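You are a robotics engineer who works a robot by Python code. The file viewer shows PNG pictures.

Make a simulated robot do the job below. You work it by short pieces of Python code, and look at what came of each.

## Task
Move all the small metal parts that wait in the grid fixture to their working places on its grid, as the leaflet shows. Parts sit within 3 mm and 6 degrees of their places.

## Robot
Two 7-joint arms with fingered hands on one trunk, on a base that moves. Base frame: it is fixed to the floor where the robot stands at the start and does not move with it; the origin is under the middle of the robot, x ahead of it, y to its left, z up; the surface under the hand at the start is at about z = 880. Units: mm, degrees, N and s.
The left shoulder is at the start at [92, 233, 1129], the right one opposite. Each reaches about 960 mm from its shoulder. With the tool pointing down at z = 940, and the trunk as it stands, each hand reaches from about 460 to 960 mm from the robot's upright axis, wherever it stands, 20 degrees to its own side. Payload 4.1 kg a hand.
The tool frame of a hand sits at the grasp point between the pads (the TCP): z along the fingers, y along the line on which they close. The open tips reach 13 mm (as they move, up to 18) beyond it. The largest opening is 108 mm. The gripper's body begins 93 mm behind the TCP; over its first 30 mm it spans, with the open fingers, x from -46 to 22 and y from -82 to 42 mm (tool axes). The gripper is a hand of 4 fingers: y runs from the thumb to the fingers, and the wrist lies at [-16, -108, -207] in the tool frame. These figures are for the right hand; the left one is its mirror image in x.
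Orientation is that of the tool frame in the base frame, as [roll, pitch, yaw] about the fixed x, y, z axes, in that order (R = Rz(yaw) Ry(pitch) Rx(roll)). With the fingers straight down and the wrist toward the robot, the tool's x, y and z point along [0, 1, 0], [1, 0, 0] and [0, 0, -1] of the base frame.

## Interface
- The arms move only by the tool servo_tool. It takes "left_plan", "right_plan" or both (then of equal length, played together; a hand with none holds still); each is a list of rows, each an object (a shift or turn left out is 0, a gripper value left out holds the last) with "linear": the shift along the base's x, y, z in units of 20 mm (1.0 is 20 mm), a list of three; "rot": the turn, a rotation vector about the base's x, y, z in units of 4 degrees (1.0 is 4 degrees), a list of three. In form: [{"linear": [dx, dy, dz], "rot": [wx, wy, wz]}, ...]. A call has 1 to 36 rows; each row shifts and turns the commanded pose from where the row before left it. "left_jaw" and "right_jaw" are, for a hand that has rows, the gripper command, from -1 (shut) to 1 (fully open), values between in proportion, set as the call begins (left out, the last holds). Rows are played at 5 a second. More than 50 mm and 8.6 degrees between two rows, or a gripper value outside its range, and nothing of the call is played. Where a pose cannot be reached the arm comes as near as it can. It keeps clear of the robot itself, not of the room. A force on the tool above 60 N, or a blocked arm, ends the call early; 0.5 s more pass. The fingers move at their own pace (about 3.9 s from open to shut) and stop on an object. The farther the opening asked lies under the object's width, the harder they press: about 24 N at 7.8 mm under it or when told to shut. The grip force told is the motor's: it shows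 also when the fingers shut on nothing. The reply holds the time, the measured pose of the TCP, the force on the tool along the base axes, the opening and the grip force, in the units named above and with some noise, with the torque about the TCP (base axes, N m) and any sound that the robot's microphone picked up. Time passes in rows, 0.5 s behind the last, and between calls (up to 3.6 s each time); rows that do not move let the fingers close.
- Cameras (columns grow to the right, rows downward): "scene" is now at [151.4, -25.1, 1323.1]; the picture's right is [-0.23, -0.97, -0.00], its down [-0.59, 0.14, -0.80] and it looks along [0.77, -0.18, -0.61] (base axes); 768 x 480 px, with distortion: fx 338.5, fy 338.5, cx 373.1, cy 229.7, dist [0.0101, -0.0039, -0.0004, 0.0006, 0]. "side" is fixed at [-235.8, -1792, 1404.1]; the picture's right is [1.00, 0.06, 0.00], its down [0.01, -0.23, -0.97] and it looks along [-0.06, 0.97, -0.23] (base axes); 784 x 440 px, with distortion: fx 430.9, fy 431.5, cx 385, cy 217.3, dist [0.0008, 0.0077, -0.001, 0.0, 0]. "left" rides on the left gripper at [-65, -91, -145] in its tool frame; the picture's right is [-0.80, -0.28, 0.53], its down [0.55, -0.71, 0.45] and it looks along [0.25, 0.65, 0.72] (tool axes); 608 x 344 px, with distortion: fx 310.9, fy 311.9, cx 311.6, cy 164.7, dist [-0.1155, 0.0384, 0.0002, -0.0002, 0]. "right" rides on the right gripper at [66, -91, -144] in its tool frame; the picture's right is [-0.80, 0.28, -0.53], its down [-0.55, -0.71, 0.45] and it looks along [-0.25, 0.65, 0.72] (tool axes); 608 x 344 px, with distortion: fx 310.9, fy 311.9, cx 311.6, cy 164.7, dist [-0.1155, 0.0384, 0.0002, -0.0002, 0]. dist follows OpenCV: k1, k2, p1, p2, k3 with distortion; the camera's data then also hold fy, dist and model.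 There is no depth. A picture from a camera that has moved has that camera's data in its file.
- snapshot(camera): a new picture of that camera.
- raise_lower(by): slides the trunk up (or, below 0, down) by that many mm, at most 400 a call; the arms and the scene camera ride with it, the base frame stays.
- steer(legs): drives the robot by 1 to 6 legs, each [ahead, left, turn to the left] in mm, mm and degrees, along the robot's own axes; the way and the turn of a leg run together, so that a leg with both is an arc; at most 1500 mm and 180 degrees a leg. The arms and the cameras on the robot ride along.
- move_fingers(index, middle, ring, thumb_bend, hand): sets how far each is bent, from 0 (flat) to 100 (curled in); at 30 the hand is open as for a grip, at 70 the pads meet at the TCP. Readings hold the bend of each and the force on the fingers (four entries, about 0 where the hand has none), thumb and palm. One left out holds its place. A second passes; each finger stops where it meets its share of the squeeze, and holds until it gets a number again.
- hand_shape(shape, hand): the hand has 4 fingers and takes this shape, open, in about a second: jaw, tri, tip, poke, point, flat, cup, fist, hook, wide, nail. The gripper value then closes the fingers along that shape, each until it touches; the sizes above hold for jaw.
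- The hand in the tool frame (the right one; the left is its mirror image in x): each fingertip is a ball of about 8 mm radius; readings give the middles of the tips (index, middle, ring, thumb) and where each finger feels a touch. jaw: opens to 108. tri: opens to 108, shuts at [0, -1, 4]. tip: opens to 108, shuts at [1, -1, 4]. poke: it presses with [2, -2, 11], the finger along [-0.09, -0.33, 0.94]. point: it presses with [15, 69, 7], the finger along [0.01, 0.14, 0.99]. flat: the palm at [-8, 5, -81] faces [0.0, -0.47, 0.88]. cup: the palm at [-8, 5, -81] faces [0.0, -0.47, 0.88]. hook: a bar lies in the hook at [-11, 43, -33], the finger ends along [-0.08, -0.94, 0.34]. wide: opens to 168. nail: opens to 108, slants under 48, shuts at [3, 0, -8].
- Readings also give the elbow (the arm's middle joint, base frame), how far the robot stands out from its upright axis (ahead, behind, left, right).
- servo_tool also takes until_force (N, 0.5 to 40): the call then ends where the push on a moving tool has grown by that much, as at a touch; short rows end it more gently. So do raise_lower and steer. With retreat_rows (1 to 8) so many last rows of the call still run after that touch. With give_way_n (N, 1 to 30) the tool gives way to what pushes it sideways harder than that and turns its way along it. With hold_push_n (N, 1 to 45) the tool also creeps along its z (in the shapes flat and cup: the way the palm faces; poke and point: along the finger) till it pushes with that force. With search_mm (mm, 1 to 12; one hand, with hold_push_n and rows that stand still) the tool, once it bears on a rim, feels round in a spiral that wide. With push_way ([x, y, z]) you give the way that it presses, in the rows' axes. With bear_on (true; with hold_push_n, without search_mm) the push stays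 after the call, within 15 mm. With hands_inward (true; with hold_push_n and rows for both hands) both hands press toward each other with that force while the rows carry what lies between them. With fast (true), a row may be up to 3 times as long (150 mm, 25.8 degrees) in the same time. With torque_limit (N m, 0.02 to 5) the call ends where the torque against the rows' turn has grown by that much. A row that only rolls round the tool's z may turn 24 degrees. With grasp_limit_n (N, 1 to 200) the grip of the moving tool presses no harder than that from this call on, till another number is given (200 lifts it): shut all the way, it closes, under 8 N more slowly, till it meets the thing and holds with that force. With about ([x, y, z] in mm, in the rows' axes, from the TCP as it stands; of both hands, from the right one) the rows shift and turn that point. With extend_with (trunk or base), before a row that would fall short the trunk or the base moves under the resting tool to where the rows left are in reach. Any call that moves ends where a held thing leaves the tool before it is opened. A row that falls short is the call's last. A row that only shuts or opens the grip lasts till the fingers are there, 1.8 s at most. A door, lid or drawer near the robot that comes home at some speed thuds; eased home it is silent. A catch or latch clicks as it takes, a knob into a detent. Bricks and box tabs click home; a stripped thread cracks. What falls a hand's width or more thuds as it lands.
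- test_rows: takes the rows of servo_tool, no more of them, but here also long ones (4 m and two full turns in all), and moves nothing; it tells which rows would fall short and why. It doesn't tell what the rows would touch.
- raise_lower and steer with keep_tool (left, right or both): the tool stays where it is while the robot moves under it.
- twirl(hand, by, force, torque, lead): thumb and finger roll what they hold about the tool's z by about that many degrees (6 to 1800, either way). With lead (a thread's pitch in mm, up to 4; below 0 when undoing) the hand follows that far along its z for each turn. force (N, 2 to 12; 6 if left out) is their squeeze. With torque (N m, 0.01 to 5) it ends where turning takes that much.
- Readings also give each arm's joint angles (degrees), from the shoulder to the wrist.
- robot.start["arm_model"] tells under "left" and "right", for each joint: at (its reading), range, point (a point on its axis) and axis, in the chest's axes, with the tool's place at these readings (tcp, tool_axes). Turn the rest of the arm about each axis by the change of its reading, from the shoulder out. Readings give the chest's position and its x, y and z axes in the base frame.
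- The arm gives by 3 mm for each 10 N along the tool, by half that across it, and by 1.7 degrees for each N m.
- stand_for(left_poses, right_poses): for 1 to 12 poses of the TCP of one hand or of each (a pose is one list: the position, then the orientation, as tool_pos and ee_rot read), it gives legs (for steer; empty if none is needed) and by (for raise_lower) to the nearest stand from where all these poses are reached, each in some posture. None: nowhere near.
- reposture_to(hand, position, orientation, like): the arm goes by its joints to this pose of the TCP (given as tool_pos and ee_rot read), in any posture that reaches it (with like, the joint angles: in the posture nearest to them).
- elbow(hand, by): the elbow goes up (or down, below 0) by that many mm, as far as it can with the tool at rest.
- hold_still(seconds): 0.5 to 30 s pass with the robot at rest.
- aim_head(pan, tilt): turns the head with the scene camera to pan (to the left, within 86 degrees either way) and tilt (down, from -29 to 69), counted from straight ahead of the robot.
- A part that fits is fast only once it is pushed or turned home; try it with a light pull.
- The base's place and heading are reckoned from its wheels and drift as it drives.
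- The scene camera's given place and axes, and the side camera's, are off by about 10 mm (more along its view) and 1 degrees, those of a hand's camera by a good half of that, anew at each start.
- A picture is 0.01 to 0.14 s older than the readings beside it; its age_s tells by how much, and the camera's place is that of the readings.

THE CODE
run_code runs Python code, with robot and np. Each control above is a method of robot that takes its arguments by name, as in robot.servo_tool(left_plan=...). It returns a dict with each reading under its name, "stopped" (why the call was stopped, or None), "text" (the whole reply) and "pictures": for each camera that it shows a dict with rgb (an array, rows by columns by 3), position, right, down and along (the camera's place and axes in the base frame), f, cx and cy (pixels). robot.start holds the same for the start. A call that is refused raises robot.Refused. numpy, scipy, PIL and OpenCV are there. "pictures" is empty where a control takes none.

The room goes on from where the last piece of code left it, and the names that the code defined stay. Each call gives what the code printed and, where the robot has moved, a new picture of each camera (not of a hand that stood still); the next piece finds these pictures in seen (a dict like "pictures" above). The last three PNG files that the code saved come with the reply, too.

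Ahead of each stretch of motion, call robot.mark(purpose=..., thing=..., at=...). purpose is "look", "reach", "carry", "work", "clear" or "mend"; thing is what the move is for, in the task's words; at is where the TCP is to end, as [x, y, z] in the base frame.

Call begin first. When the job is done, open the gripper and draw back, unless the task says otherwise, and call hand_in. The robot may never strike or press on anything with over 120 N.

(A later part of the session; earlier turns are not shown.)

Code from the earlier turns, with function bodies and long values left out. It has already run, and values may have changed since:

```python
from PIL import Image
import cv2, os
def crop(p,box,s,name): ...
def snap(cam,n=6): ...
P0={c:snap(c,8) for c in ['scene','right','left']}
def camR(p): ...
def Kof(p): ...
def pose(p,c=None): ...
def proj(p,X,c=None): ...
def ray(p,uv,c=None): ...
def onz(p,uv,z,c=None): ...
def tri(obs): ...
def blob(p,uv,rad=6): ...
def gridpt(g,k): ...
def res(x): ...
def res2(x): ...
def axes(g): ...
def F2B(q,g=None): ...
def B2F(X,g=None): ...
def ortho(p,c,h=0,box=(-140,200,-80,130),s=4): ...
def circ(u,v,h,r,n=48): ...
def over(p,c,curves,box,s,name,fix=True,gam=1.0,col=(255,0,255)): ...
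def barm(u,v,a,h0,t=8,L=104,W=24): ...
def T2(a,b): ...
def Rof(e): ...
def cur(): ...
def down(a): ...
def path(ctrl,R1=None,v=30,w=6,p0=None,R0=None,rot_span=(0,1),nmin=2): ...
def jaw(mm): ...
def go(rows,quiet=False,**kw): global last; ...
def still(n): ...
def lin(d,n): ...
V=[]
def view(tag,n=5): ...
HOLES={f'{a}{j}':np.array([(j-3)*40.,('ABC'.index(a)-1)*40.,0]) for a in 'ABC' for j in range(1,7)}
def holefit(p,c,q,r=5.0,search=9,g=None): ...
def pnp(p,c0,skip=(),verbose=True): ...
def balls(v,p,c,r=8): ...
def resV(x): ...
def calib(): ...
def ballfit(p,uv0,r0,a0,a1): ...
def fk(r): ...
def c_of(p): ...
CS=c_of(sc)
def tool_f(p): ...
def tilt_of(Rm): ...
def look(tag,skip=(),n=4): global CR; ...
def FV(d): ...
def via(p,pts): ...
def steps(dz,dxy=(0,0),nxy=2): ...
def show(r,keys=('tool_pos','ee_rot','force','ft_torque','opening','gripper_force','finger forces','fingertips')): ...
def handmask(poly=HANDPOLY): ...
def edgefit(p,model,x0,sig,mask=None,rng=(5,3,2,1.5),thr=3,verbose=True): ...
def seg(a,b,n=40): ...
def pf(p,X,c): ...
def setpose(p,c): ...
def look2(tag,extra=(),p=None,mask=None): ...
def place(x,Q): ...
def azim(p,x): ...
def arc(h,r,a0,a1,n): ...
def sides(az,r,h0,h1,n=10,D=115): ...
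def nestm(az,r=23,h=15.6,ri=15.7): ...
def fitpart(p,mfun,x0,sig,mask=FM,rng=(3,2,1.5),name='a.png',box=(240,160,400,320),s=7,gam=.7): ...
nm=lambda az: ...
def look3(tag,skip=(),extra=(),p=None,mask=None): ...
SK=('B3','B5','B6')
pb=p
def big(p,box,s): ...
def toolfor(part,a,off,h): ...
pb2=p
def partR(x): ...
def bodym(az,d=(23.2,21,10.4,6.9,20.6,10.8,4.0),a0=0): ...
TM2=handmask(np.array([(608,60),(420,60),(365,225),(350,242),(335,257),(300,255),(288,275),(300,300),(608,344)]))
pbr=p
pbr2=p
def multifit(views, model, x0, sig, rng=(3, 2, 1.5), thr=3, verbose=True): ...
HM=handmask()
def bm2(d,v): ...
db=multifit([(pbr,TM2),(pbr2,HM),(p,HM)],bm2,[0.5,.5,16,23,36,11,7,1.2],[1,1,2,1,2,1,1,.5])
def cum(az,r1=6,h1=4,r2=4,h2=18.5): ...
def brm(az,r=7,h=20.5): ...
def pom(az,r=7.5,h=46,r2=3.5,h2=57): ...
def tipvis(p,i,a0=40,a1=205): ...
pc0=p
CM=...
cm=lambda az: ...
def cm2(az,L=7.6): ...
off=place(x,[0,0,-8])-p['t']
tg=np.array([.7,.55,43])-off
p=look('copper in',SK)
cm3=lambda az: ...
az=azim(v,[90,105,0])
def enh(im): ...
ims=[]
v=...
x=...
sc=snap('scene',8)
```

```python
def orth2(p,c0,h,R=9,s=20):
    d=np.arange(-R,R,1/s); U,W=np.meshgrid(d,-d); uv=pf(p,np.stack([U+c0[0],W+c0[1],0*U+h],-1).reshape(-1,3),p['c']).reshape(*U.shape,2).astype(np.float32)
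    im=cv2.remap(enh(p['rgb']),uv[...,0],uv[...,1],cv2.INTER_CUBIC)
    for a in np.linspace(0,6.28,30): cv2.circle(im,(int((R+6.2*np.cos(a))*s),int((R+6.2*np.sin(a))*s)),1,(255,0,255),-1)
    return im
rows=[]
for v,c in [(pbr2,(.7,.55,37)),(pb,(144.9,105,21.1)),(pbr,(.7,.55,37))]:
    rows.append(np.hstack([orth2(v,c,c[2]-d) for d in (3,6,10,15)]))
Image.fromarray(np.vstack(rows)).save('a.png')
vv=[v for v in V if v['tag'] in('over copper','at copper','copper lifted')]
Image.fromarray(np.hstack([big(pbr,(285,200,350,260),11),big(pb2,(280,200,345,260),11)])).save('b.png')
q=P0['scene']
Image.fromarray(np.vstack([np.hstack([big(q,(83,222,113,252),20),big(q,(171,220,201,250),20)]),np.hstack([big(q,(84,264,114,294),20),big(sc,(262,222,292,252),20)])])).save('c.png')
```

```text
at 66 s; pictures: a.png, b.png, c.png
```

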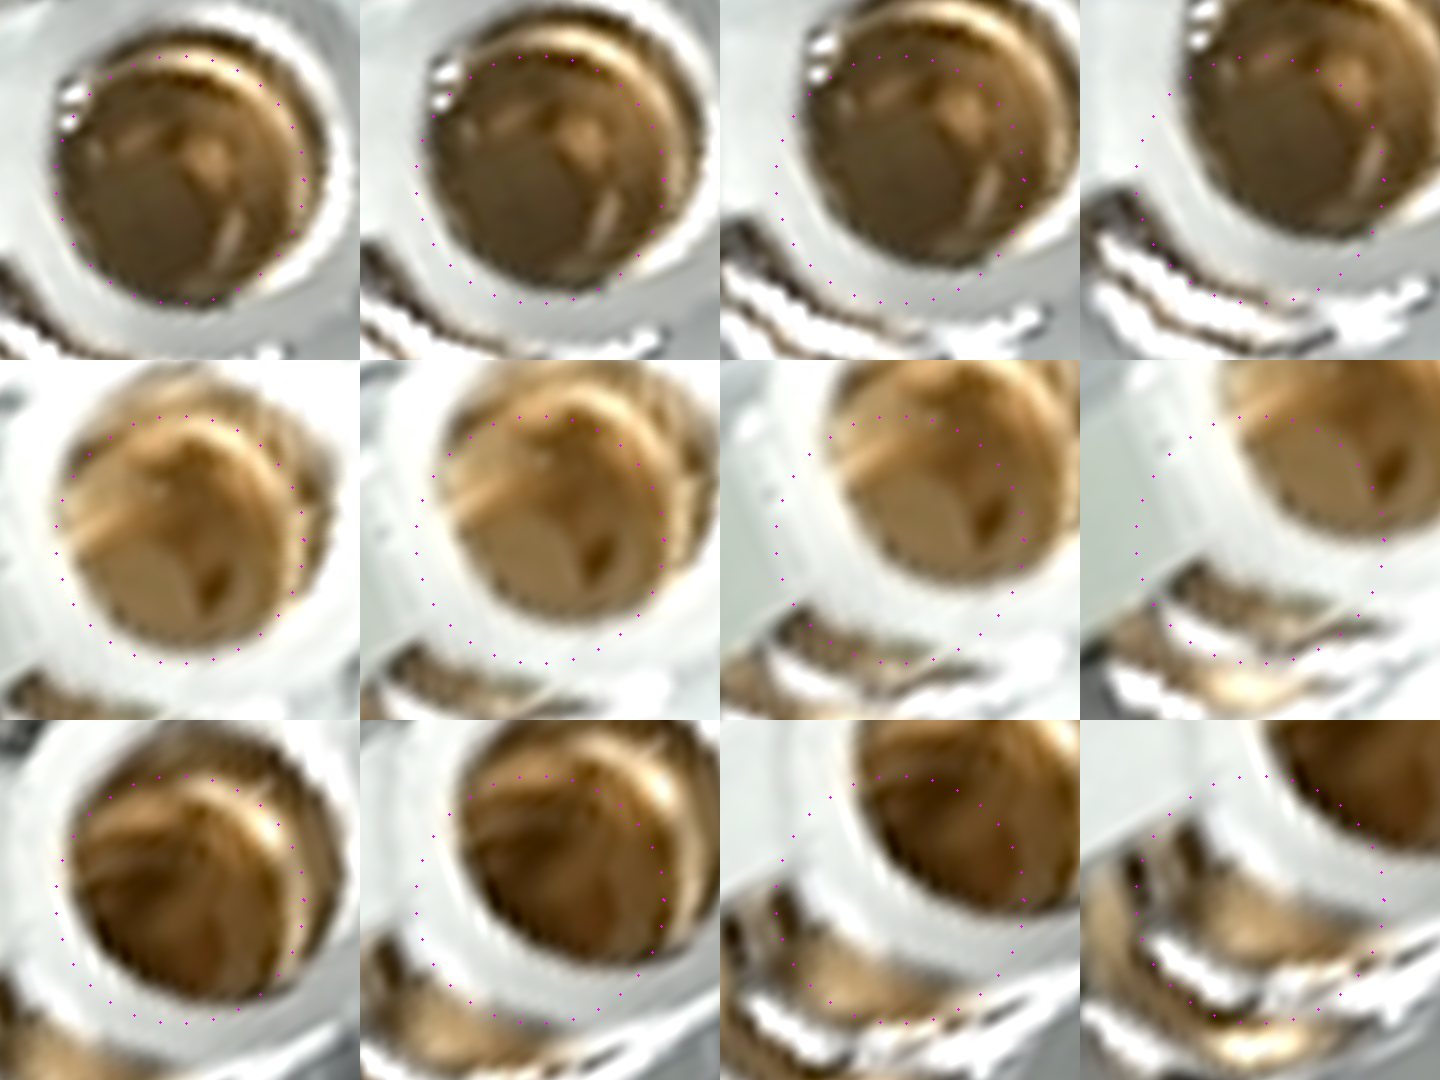

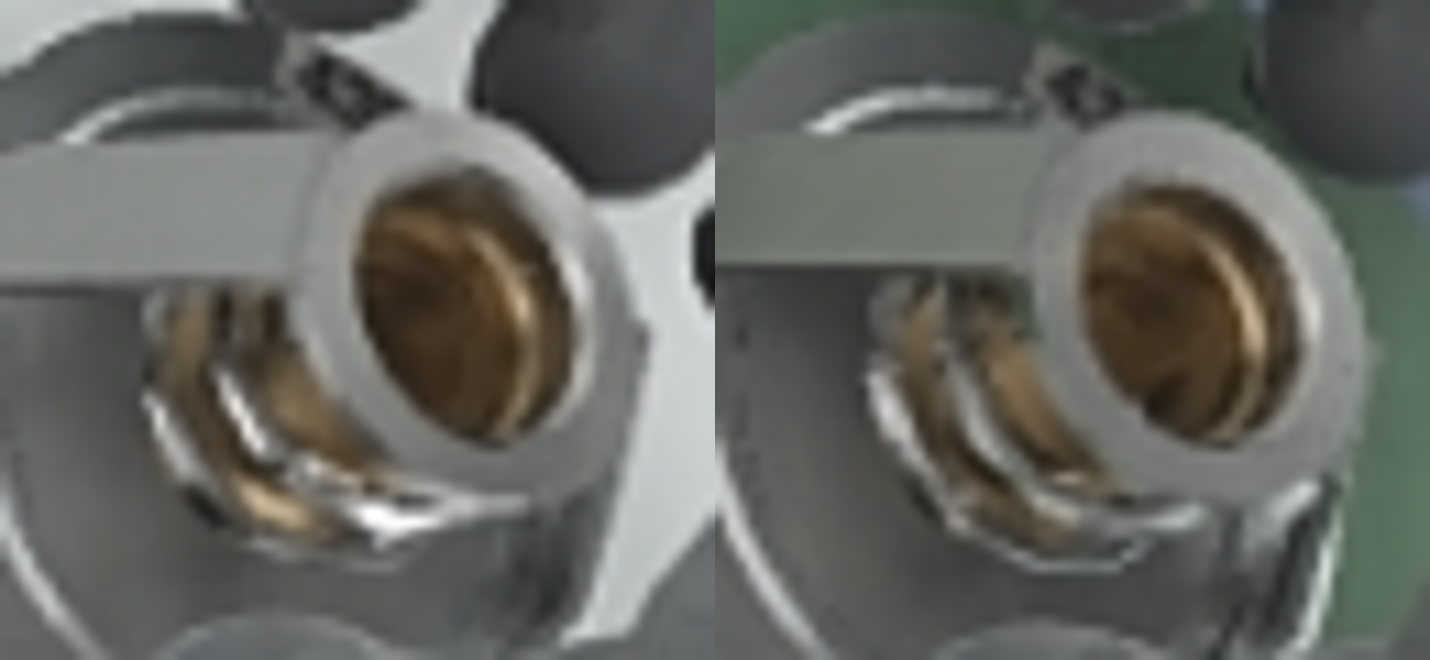

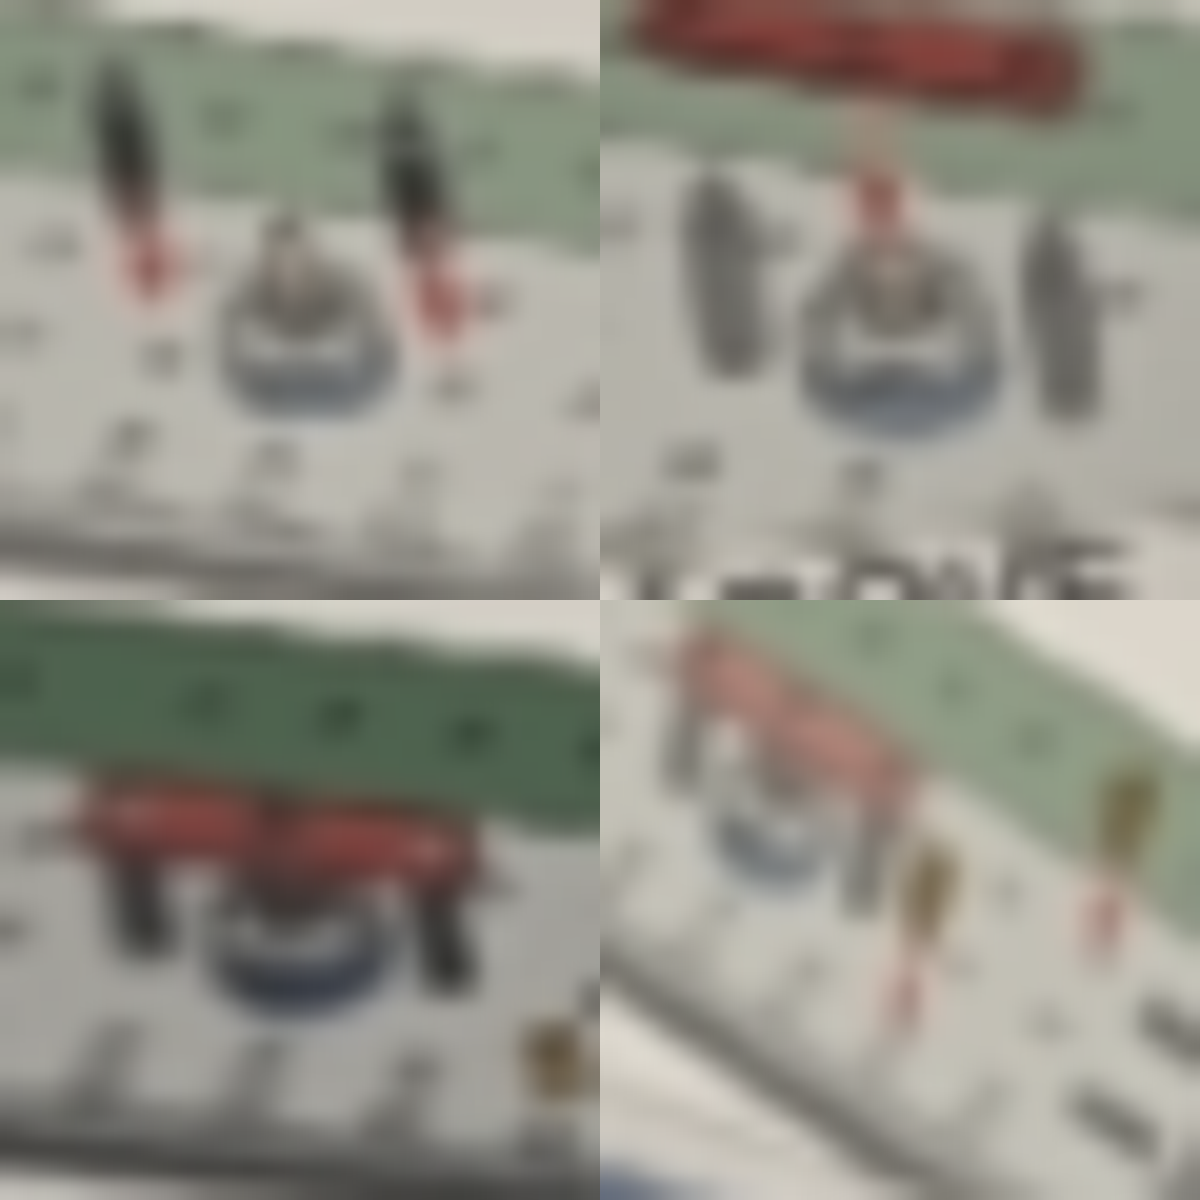

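```python
robot.mark(purpose='work',thing='the copper pin, seating it in the bore',at=F2B([.7,.5,50]).tolist())
go(steps([.5,.5],(.35,.75)))
p=look('copper recentred',SK)
x=fitpart(p,cm3,np.r_[p['t']+[0.1,.4,-17.5],-1.5,2],[1,1,.4,4,4],CM,rng=(1.5,1.2),name='a.png',box=(260,200,345,285),s=12)
print('foot',place(x,[0,0,-8]))
RM=handmask(np.array([(608,60),(420,60),(306,200),(304,222),(297,222),(290,232),(292,246),(296,258),(320,275),(608,344)]))
multifit([(p,RM)],lambda d,v:bm2(np.r_[d,db[2:]],v),db[:2],[1,1],rng=(2,1.5))
```

```text
t 66.7 stopped None | fix [ 2.11  1.24 57.5 ]
   tool_pos=[585.4, -154.3, 968.9] ee_rot=[-179.7, 0.1, 84.1] force=[-0.1, -0.3, -0.1] ft_torque=[0.01, 0.02, -0.01] opening=5.3 gripper_force=5.0 finger forces=[4.2, 0.0, 0.0, 0.0, 4.5, 0.0] fingertips=[[0.5, 11.5, 3.2], [-8.2, -3.0, -60.6], [-27.5, -6.1, -69.4], [0.8, -10.0, 2.8]]
   + right_touch [[1.2, 5.0, 3.8], None, None, [1.2, -3.1, 3.6]]
pnp 10 rms 0.02 r 5.01 c [-5.13 -0.54  4.91 -0.26  0.55 -0.09]
  tool by vision [ 0.87  1.39 56.55] lean u,v / yaw [ 0.33 -0.21  0.34]  vision-reading [-1.23  0.15 -0.95]
  edgefit [ 0.74  1.85 39.02 -2.23  0.28] n 23 mad 0.22 sd [0.25 0.36 0.39 1.2  1.77]
  in tool [ 0.22  0.53 17.53]
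foot [ 1.06  1.81 31.03]
  multifit [0.58 0.63] n [76] mad 0.30 sd [0.07 0.06]
at 67 s; pictures: scene, side, a.png
```

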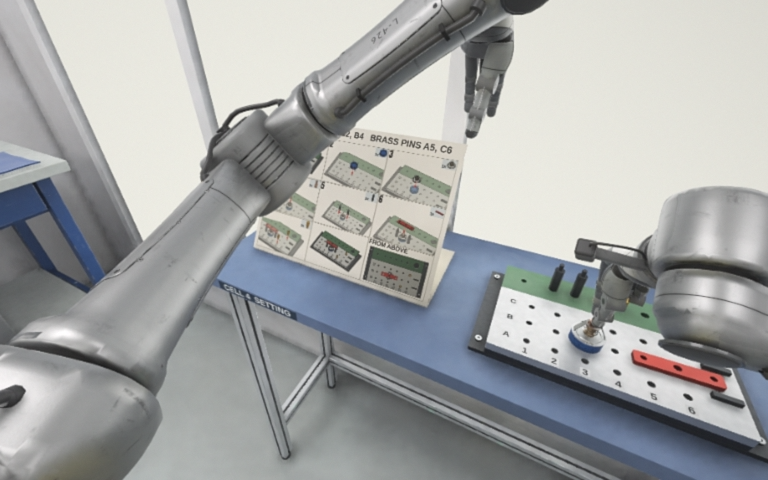

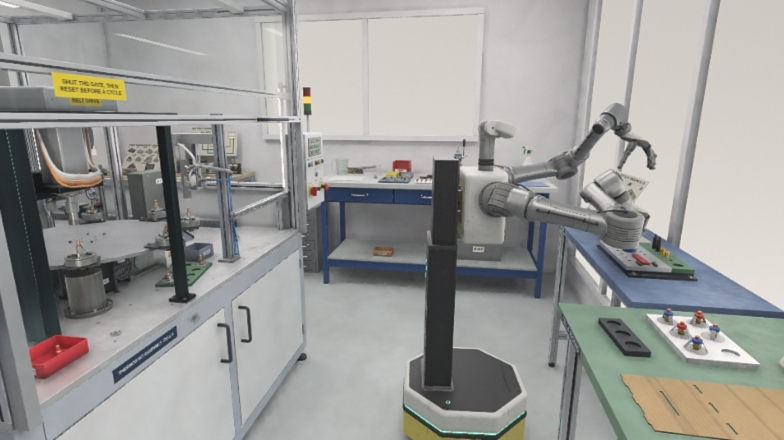

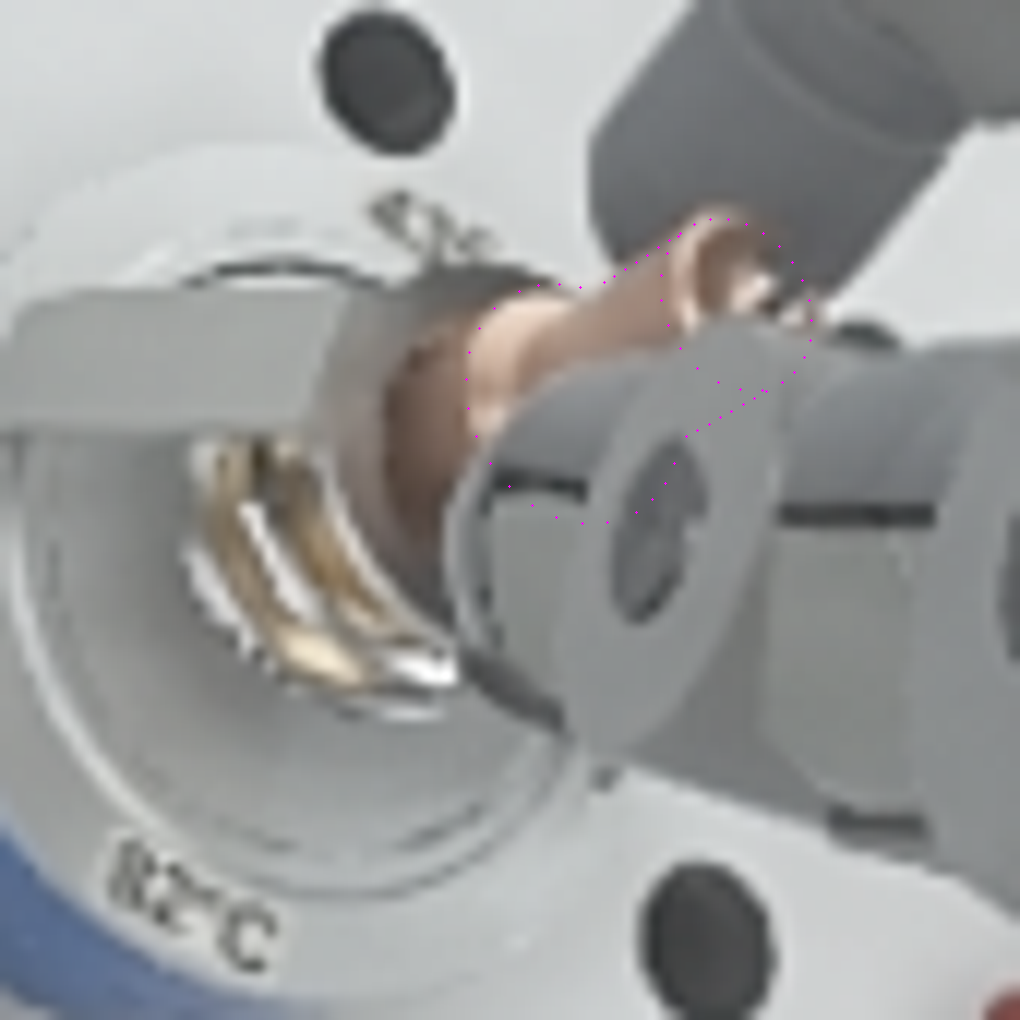

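```python
go(steps([0,-.2,-.5,-.6,-.7,-.8]+[-1]*4,(-.6,-.45)),until_force=2.5)
p=look('copper in 2',SK)
x=fitpart(p,cm3,np.r_[p['t']+[0.1,.4,-17.5],-1.5,2],[1,1,.4,4,4],CM,rng=(1.5,1.2),name='a.png',box=(260,200,345,285),s=12)
print('foot',place(x,[0,0,-8]))
multifit([(p,RM)],lambda d,v:bm2(np.r_[d,db[2:]],v),db[:2],[1,1],rng=(2,1.5))
```

```text
t 68.6 stopped stopped in row 7 (right hand): the force on the tool changed by as much as was asked; the commanded pose now lies on the row's line, as far along as the tool got | fix [ 1.07  0.62 57.7 ]
   tool_pos=[584.9, -153.2, 969.1] ee_rot=[-179.7, 0.1, 84.1] force=[-0.1, 0.1, 0.7] ft_torque=[-0.03, 0.0, 0.0] opening=5.4 gripper_force=5.3 finger forces=[4.3, 0.1, 0.0, 0.1, 4.2, 0.1] fingertips=[[0.9, 9.6, 4.0], [-8.2, -3.0, -60.6], [-27.5, -6.1, -69.4], [0.8, -10.0, 2.8]]
   + right_touch [[1.1, 4.5, 4.8], None, None, [0.6, -3.3, 2.9]]
pnp 10 rms 0.04 r 5.01 c [-6.12 -0.08  4.39 -0.28  0.43 -0.02]
  tool by vision [ 0.19  0.72 56.03] lean u,v / yaw [ 0.33 -0.19  0.36]  vision-reading [-0.88  0.09 -1.67]
  edgefit [ 0.24  1.65 38.53 -2.13 -1.78] n 26 mad 0.25 sd [0.23 0.41 0.39 0.8  1.42]
  in tool [ 0.04  1.   17.5 ]
foot [ 0.54  1.9  30.53]
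  multifit [0.54 0.61] n [74] mad 0.21 sd [0.06 0.06]
at 69 s; pictures: scene, side, a.png
```

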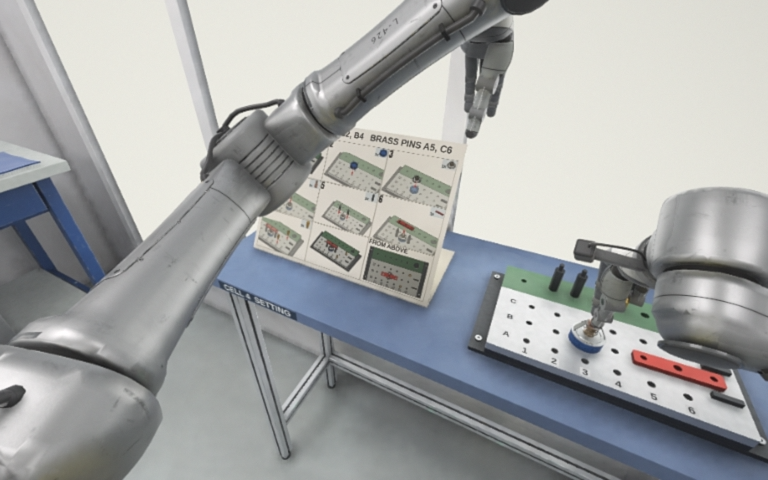

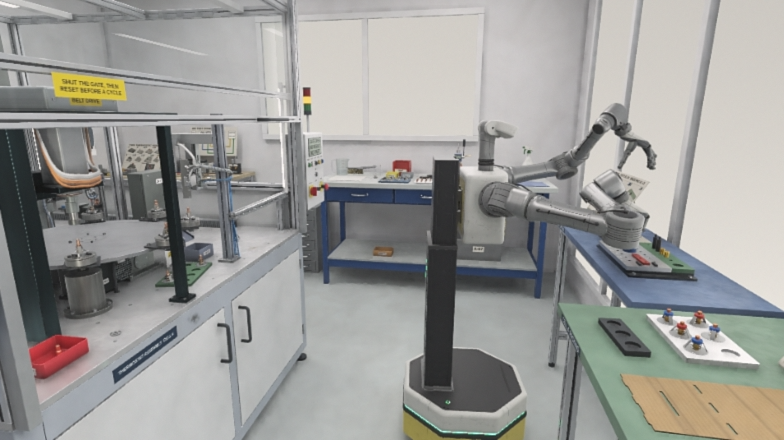

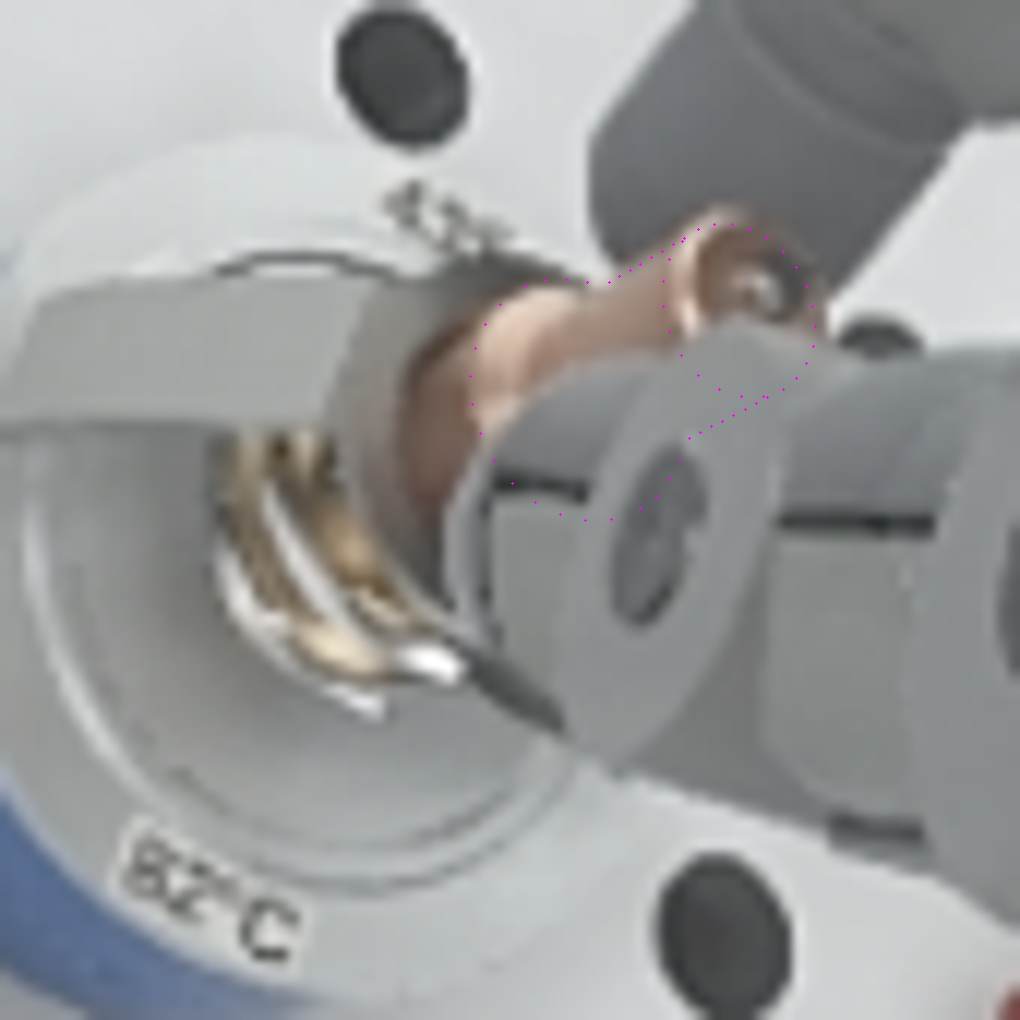

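```python
robot.mark(purpose='clear',thing='the copper pin',at=F2B([0,1,85]).tolist())
go(still(1),right_jaw=jaw(26))
p=look('copper released',SK); pcr=p
x=fitpart(p,lambda az:cm2(az)[1:8],[.55,.6,38.6,0,0],[1,1,.4,4,4],TM2,rng=(2,1.5,1.2),name='a.png',box=(260,190,355,285),s=12)
print('foot',place(x,[0,0,-8]))
sc=snap('scene',8); pnp(sc,CS,skip=SK)
crop(sc,(565,290,625,350),16,'b.png')
```

```text
t 70.3 stopped None | fix [ 1.17  0.63 57.4 ]
   tool_pos=[584.9, -153.3, 968.8] ee_rot=[-179.7, 0.1, 84.1] force=[-0.5, -0.4, 0.4] ft_torque=[0.0, -0.01, 0.0] opening=25.9 gripper_force=0.0 finger forces=[0.0, 0.0, 0.1, 0.0, 0.0, 0.0] fingertips=[[-0.3, 19.8, 4.4], [-8.8, -4.4, -54.6], [-27.3, -8.6, -60.3], [-0.7, -21.3, 3.5]]
   + right_mean force [-0.15, 0.19, 0.28]
pnp 9 rms 0.04 r 5.01 c [-6.26  0.14  4.3  -0.23  0.47 -0.01]
  tool by vision [ 0.19  0.66 55.7 ] lean u,v / yaw [ 0.35 -0.15  0.36]  vision-reading [-0.98  0.02 -1.7 ]
  edgefit [ 0.02  0.39 38.3   2.56  2.26] n 56 mad 0.23 sd [0.24 0.31 0.49 0.56 0.61]
  in tool [ 0.28 -0.22 17.4 ]
foot [-0.34  0.07 30.31]
pnp 12 rms 0.04 r 4.54 c [  4.31  -7.29 -12.84   0.03   1.13   0.72]
at 70 s; pictures: scene, right, side, a.png, b.png
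```

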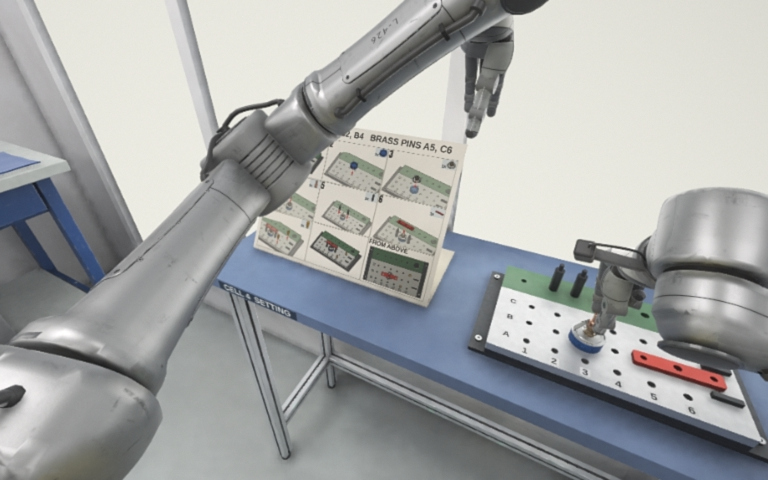

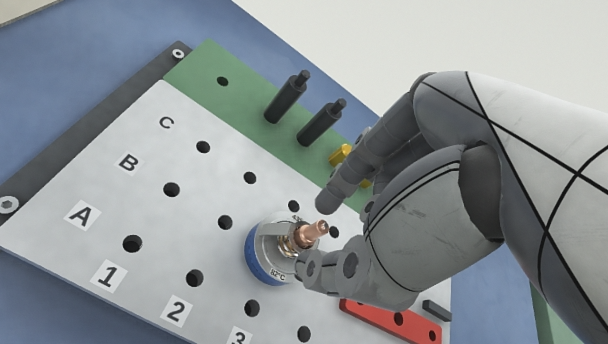

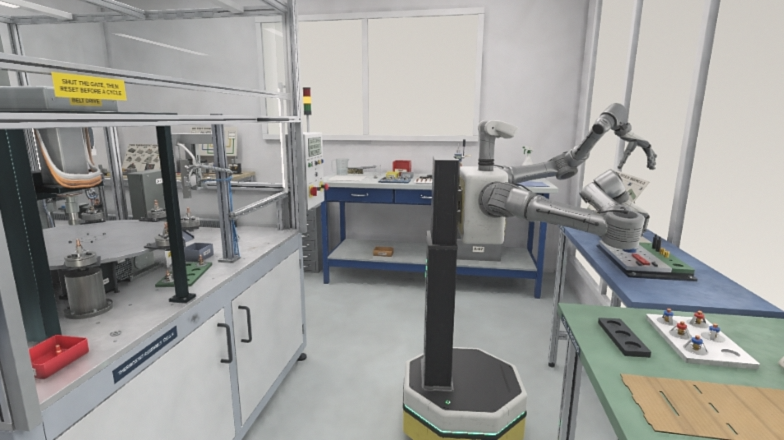

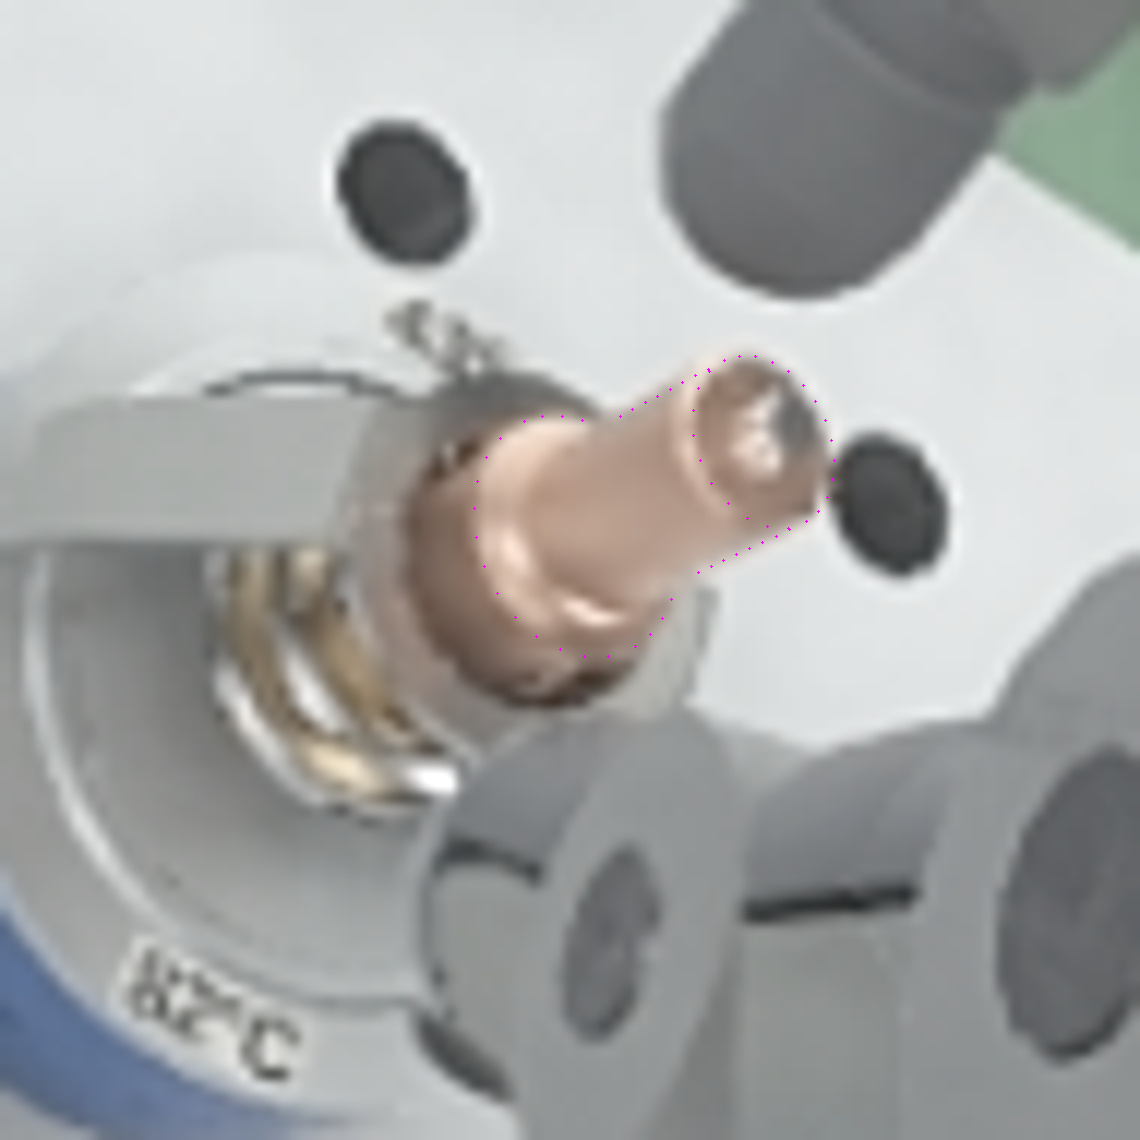

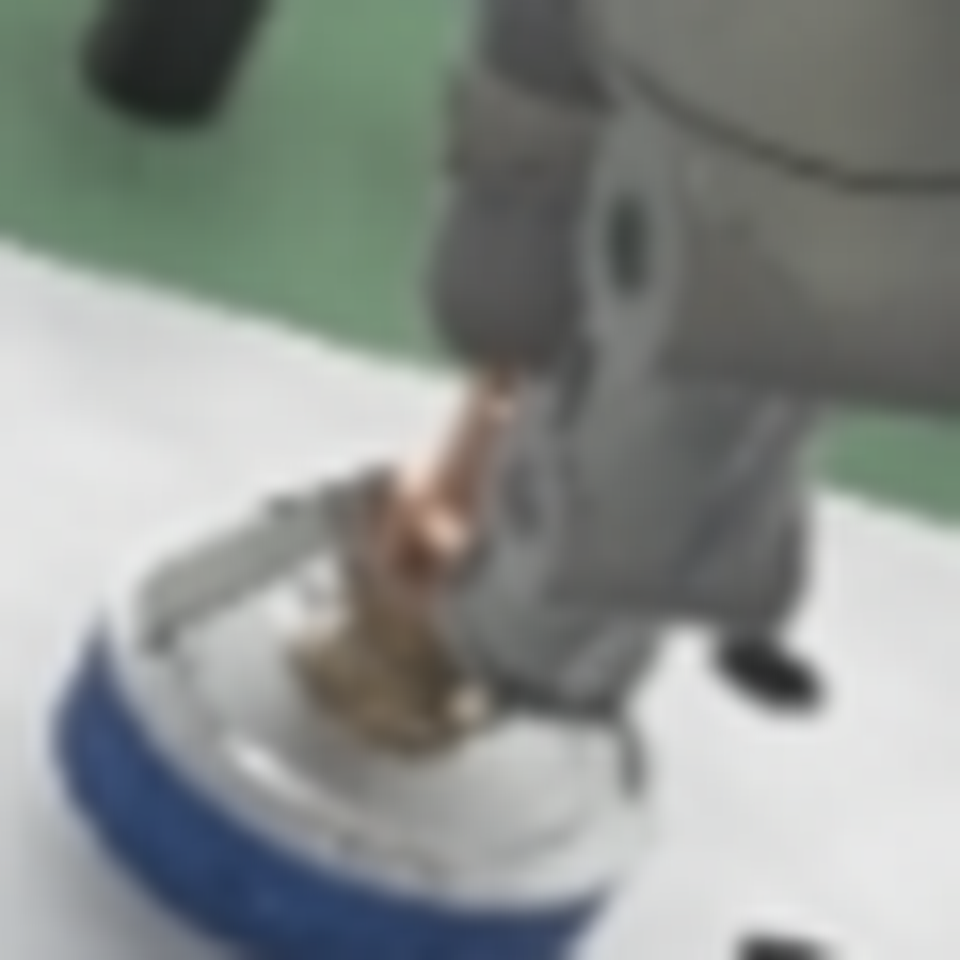

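```python
go(path(via(p,[[0.2,.7,82],[-3,22,90]]),down(0),v=22))
pc2=look('after copper',SK); p=pc2
robot.mark(purpose='reach',thing='the first post',at=F2B([-16,105,38]).tolist())
last=robot.hand_shape(shape='tri',hand='right')
pc3=look('after copper 2',SK); p=pc3
tg=toolfor([-15,105.1],0,[-1.2,0],38)
go(path(via(p,[[-15.5,100,92],tg+[0,0,34]]),down(0),v=11),right_jaw=jaw(30))
HOLES['CU']=np.array([90,105,0.]); HOLES.pop('CU')
p=look3('over post1',SK)
sc=snap('scene',8); pnp(sc,CS,skip=SK)
crop(sc,(565,295,625,355),16,'b.png'); crop(pc3,(215,225,325,335),10,'a.png')
```

```text
t 71.3 stopped None | fix [-2.84 21.32 91.  ]
   tool_pos=[605.9, -151.6, 1002.4] ee_rot=[-180.0, 0.3, 83.7] force=[-0.1, 0.3, 0.3] ft_torque=[0.02, 0.01, 0.02] opening=25.9 gripper_force=0.0 finger forces=[0.0, 0.1, 0.0, 0.0, 0.0, 0.1] fingertips=[[-0.3, 19.8, 4.4], [-8.4, -3.6, -51.5], [-27.3, -8.6, -60.3], [-0.7, -21.3, 3.5]]
pnp 9 rms 0.05 r 4.99 c [-5.32 -0.25  5.21 -0.56  0.21 -0.1 ]
  tool by vision [-2.99 21.45 89.56] lean u,v / yaw [ 0.38 -0.29 -0.12]  vision-reading [-0.15  0.13 -1.44]
pnp 9 rms 0.05 r 4.99 c [-5.79 -0.03  5.68 -0.25  0.4  -0.07]
  tool by vision [-3.07 22.27 89.54] lean u,v / yaw [ 0.39  0.2  -0.11]  vision-reading [-0.24  1.05 -1.56]
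t 75.1 stopped None | fix [-15.82 104.8   73.1 ]
   tool_pos=[690.3, -147.9, 984.5] ee_rot=[-179.6, -0.2, 83.6] force=[0.0, 0.5, 0.2] ft_torque=[0.03, 0.0, 0.0] opening=31.3 gripper_force=0.0 finger forces=[0.1, 0.0, 0.0, 0.1, 0.0, 0.1] fingertips=[[9.2, 22.5, 4.9], [-9.6, 21.1, 3.4], [-27.3, -8.6, -60.3], [-0.8, -23.7, 2.7]]
  edgefit [-4.15 -1.82  6.29 -0.57  0.18  0.03] n 200 mad 0.10 sd [0.34 0.41 0.16 0.1  0.09 0.06]
  holes ['C1', 'C2', 'N']
  tool by vision [-16.48 105.46  72.34] lean u,v / yaw [-0.06 -0.71 -0.11]  vision-reading [-0.66  0.67 -0.76]
pnp 14 rms 0.05 r 4.56 c [  4.2   -7.1  -12.5    0.02   1.15   0.71]
at 75 s; pictures: scene, right, side, b.png, a.png
```

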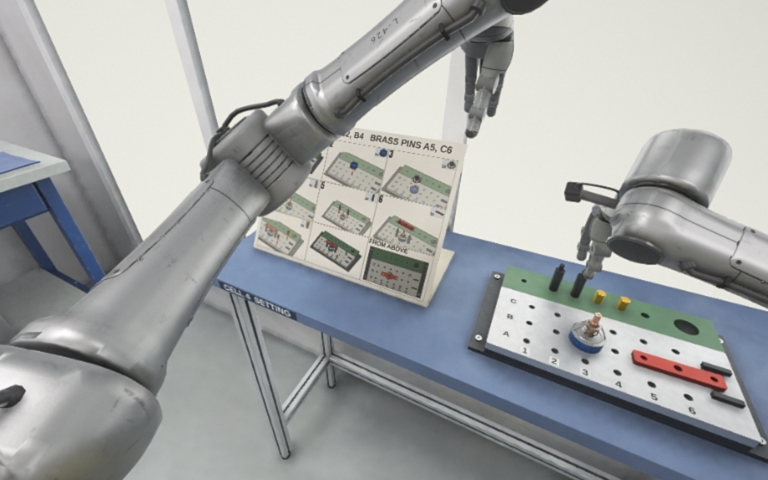

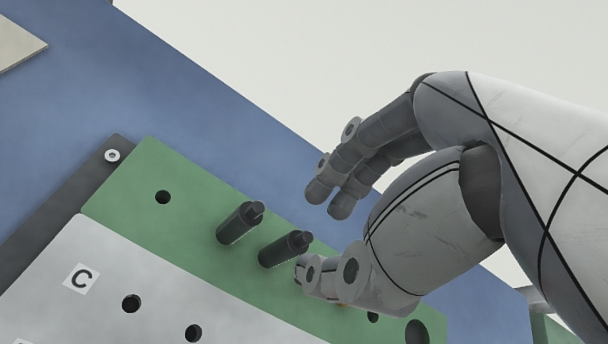

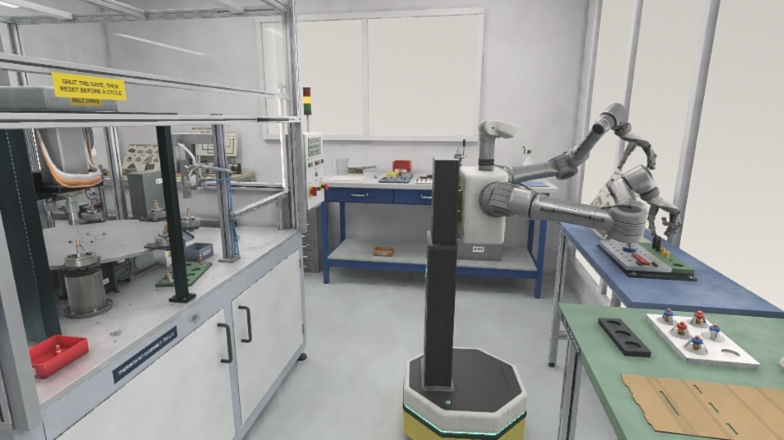

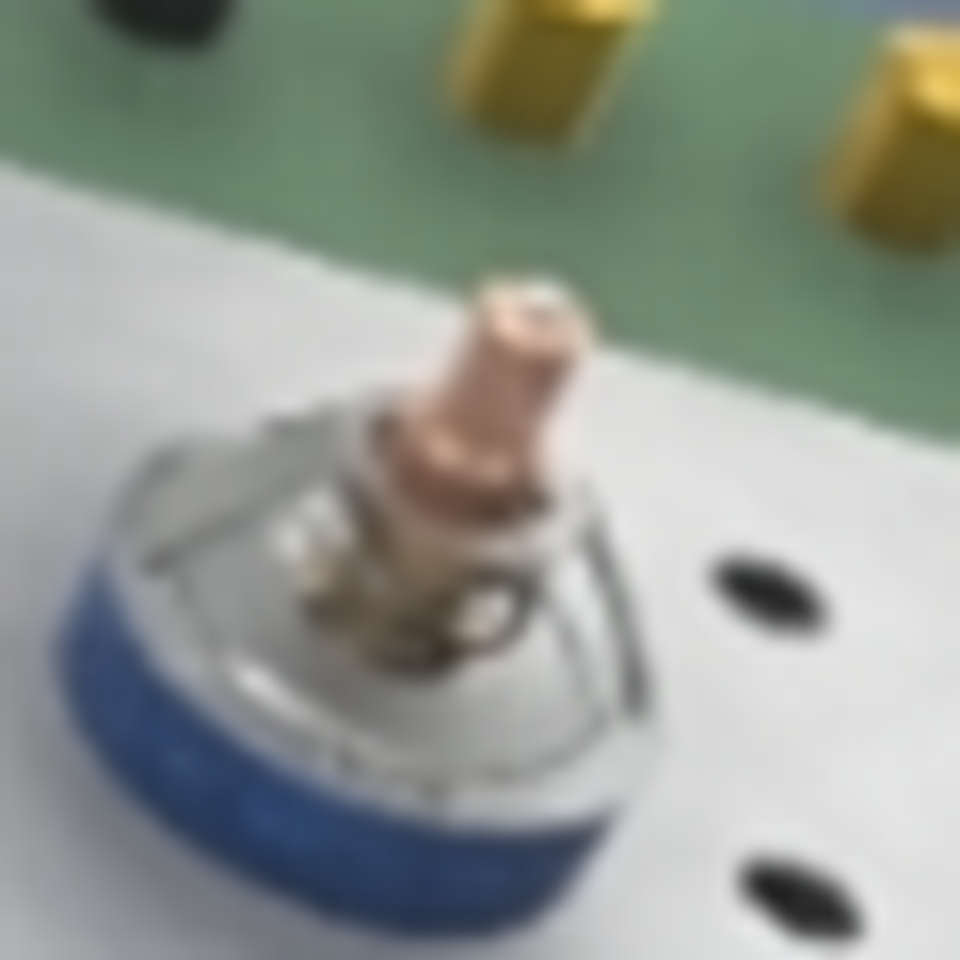

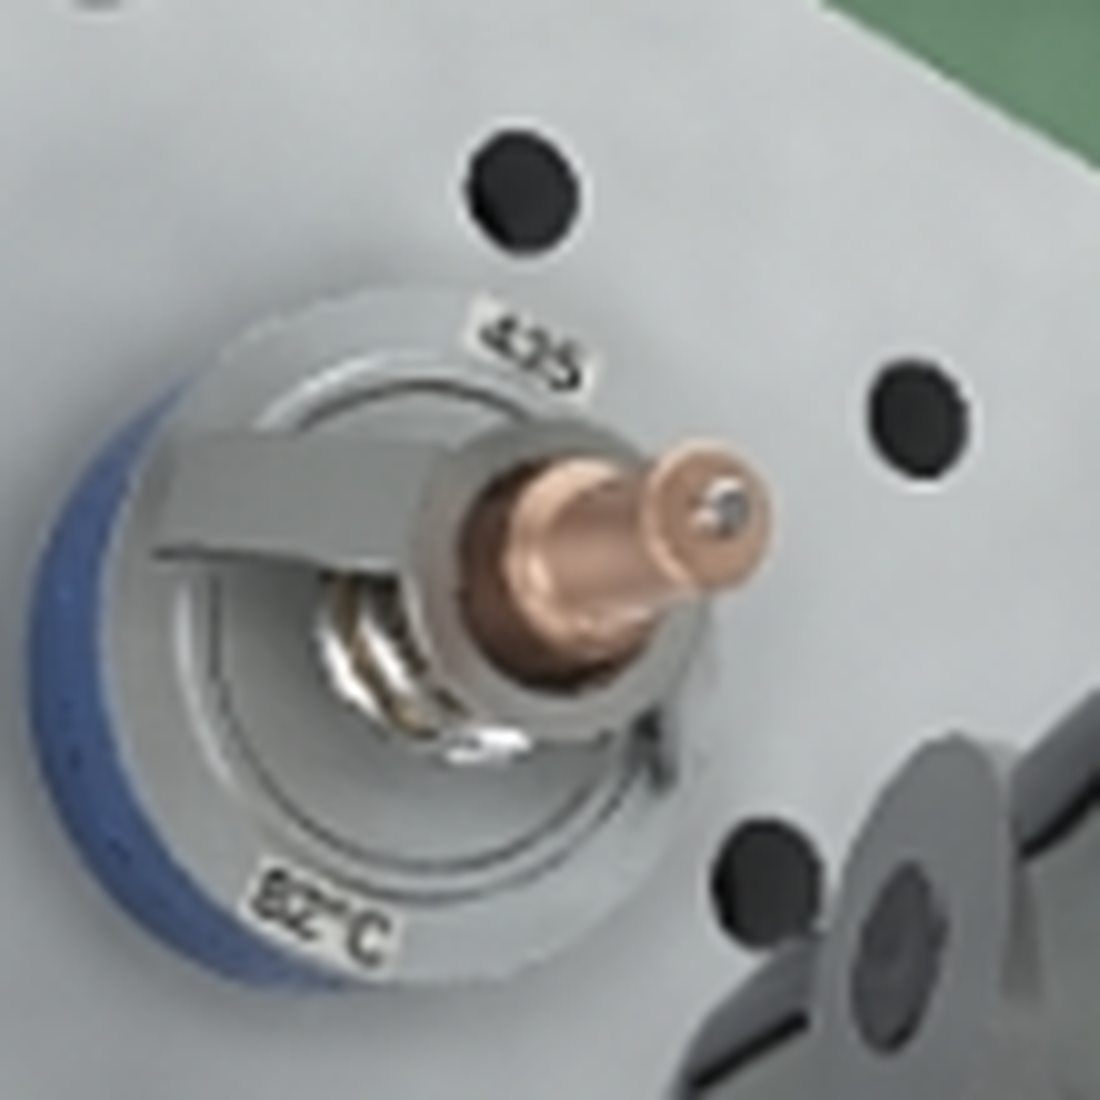

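```python
def cm4(az):
    r1,h1,r2,h2=5.9,4.06,4.14,19.12
    return [arc(h2,r2,az+1.6,az+4.7,14),arc(h2,r2,az-1.3,az+1.3,10),arc(h1,r1,az-1.3,az+1.3,14),arc(h1,r1,az+1.6,az+2.2,4),arc(h1,r1,az-2.2,az-1.6,4)]+sides(az,r2,h1+9,h2-1,6)
xc=multifit([(pcr,None),(pc3,None),(pc2,HM),(sc,None)],lambda x,v:[place(x,q) for q in cm4(azim(v,[0,0,0]))],[.5,.5,38.5,0,0],[1,1,1,5,5],rng=(2,1.5,1.2))
multifit([(pc0,None),(pb,None),(pb2,None),(V[7],None)],lambda x,v:[place(x,q) for q in cm4(azim(v,[90,105,0]))],[89.8,105,0,0,0],[1,1,1,5,5],rng=(2,1.5,1.2))
print('top',place(xc,[0,0,19]))
over(pc3,pc3['c'],[place(xc,q) for q in cm4(azim(pc3,[0,0,0]))],(245,250,305,310),14,'b.png')
go(path(via(p,[tg+[0,0,17],tg]),down(0),v=13))
p=look3('at post1',SK); print(tg)
crop(p,(250,170,380,290),8,'a.png')
```

```text
multifit [-0.4   0.53 38.41  3.9   0.91] n [51, 52, 28, 57] mad 0.21 sd [0.11 0.13 0.22 0.36 0.42]
  multifit [ 89.75 105.06  -0.33  -0.16   0.25] n [52, 52, 52, 55] mad 0.21 sd [0.07 0.1  0.1  0.27 0.35]
top [ 0.89  0.83 57.36]
t 76.2 stopped None | fix [-16.11 104.66  38.2 ]
   tool_pos=[690.2, -147.6, 949.6] ee_rot=[179.7, 0.0, 83.6] force=[-0.3, -0.1, -0.5] ft_torque=[-0.02, 0.03, -0.01] opening=31.3 gripper_force=0.1 finger forces=[0.0, 0.1, 0.1, 0.0, 0.0, 0.0] fingertips=[[9.2, 22.5, 4.9], [-9.6, 21.1, 3.4], [-27.3, -8.6, -60.3], [-0.8, -23.7, 2.7]]
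  edgefit [-3.73 -1.71  5.24 -0.5   0.21 -0.09] n 175 mad 0.10 sd [0.24 0.33 0.13 0.09 0.07 0.06]
  holes ['C1', 'C2', 'N']
  tool by vision [-15.9  105.31  39.15] lean u,v / yaw [ 0.16  0.   -0.16]  vision-reading [0.21 0.64 0.95]
[-16.2 105.1  38. ]
at 76 s; pictures: scene, right, side, b.png, a.png
```

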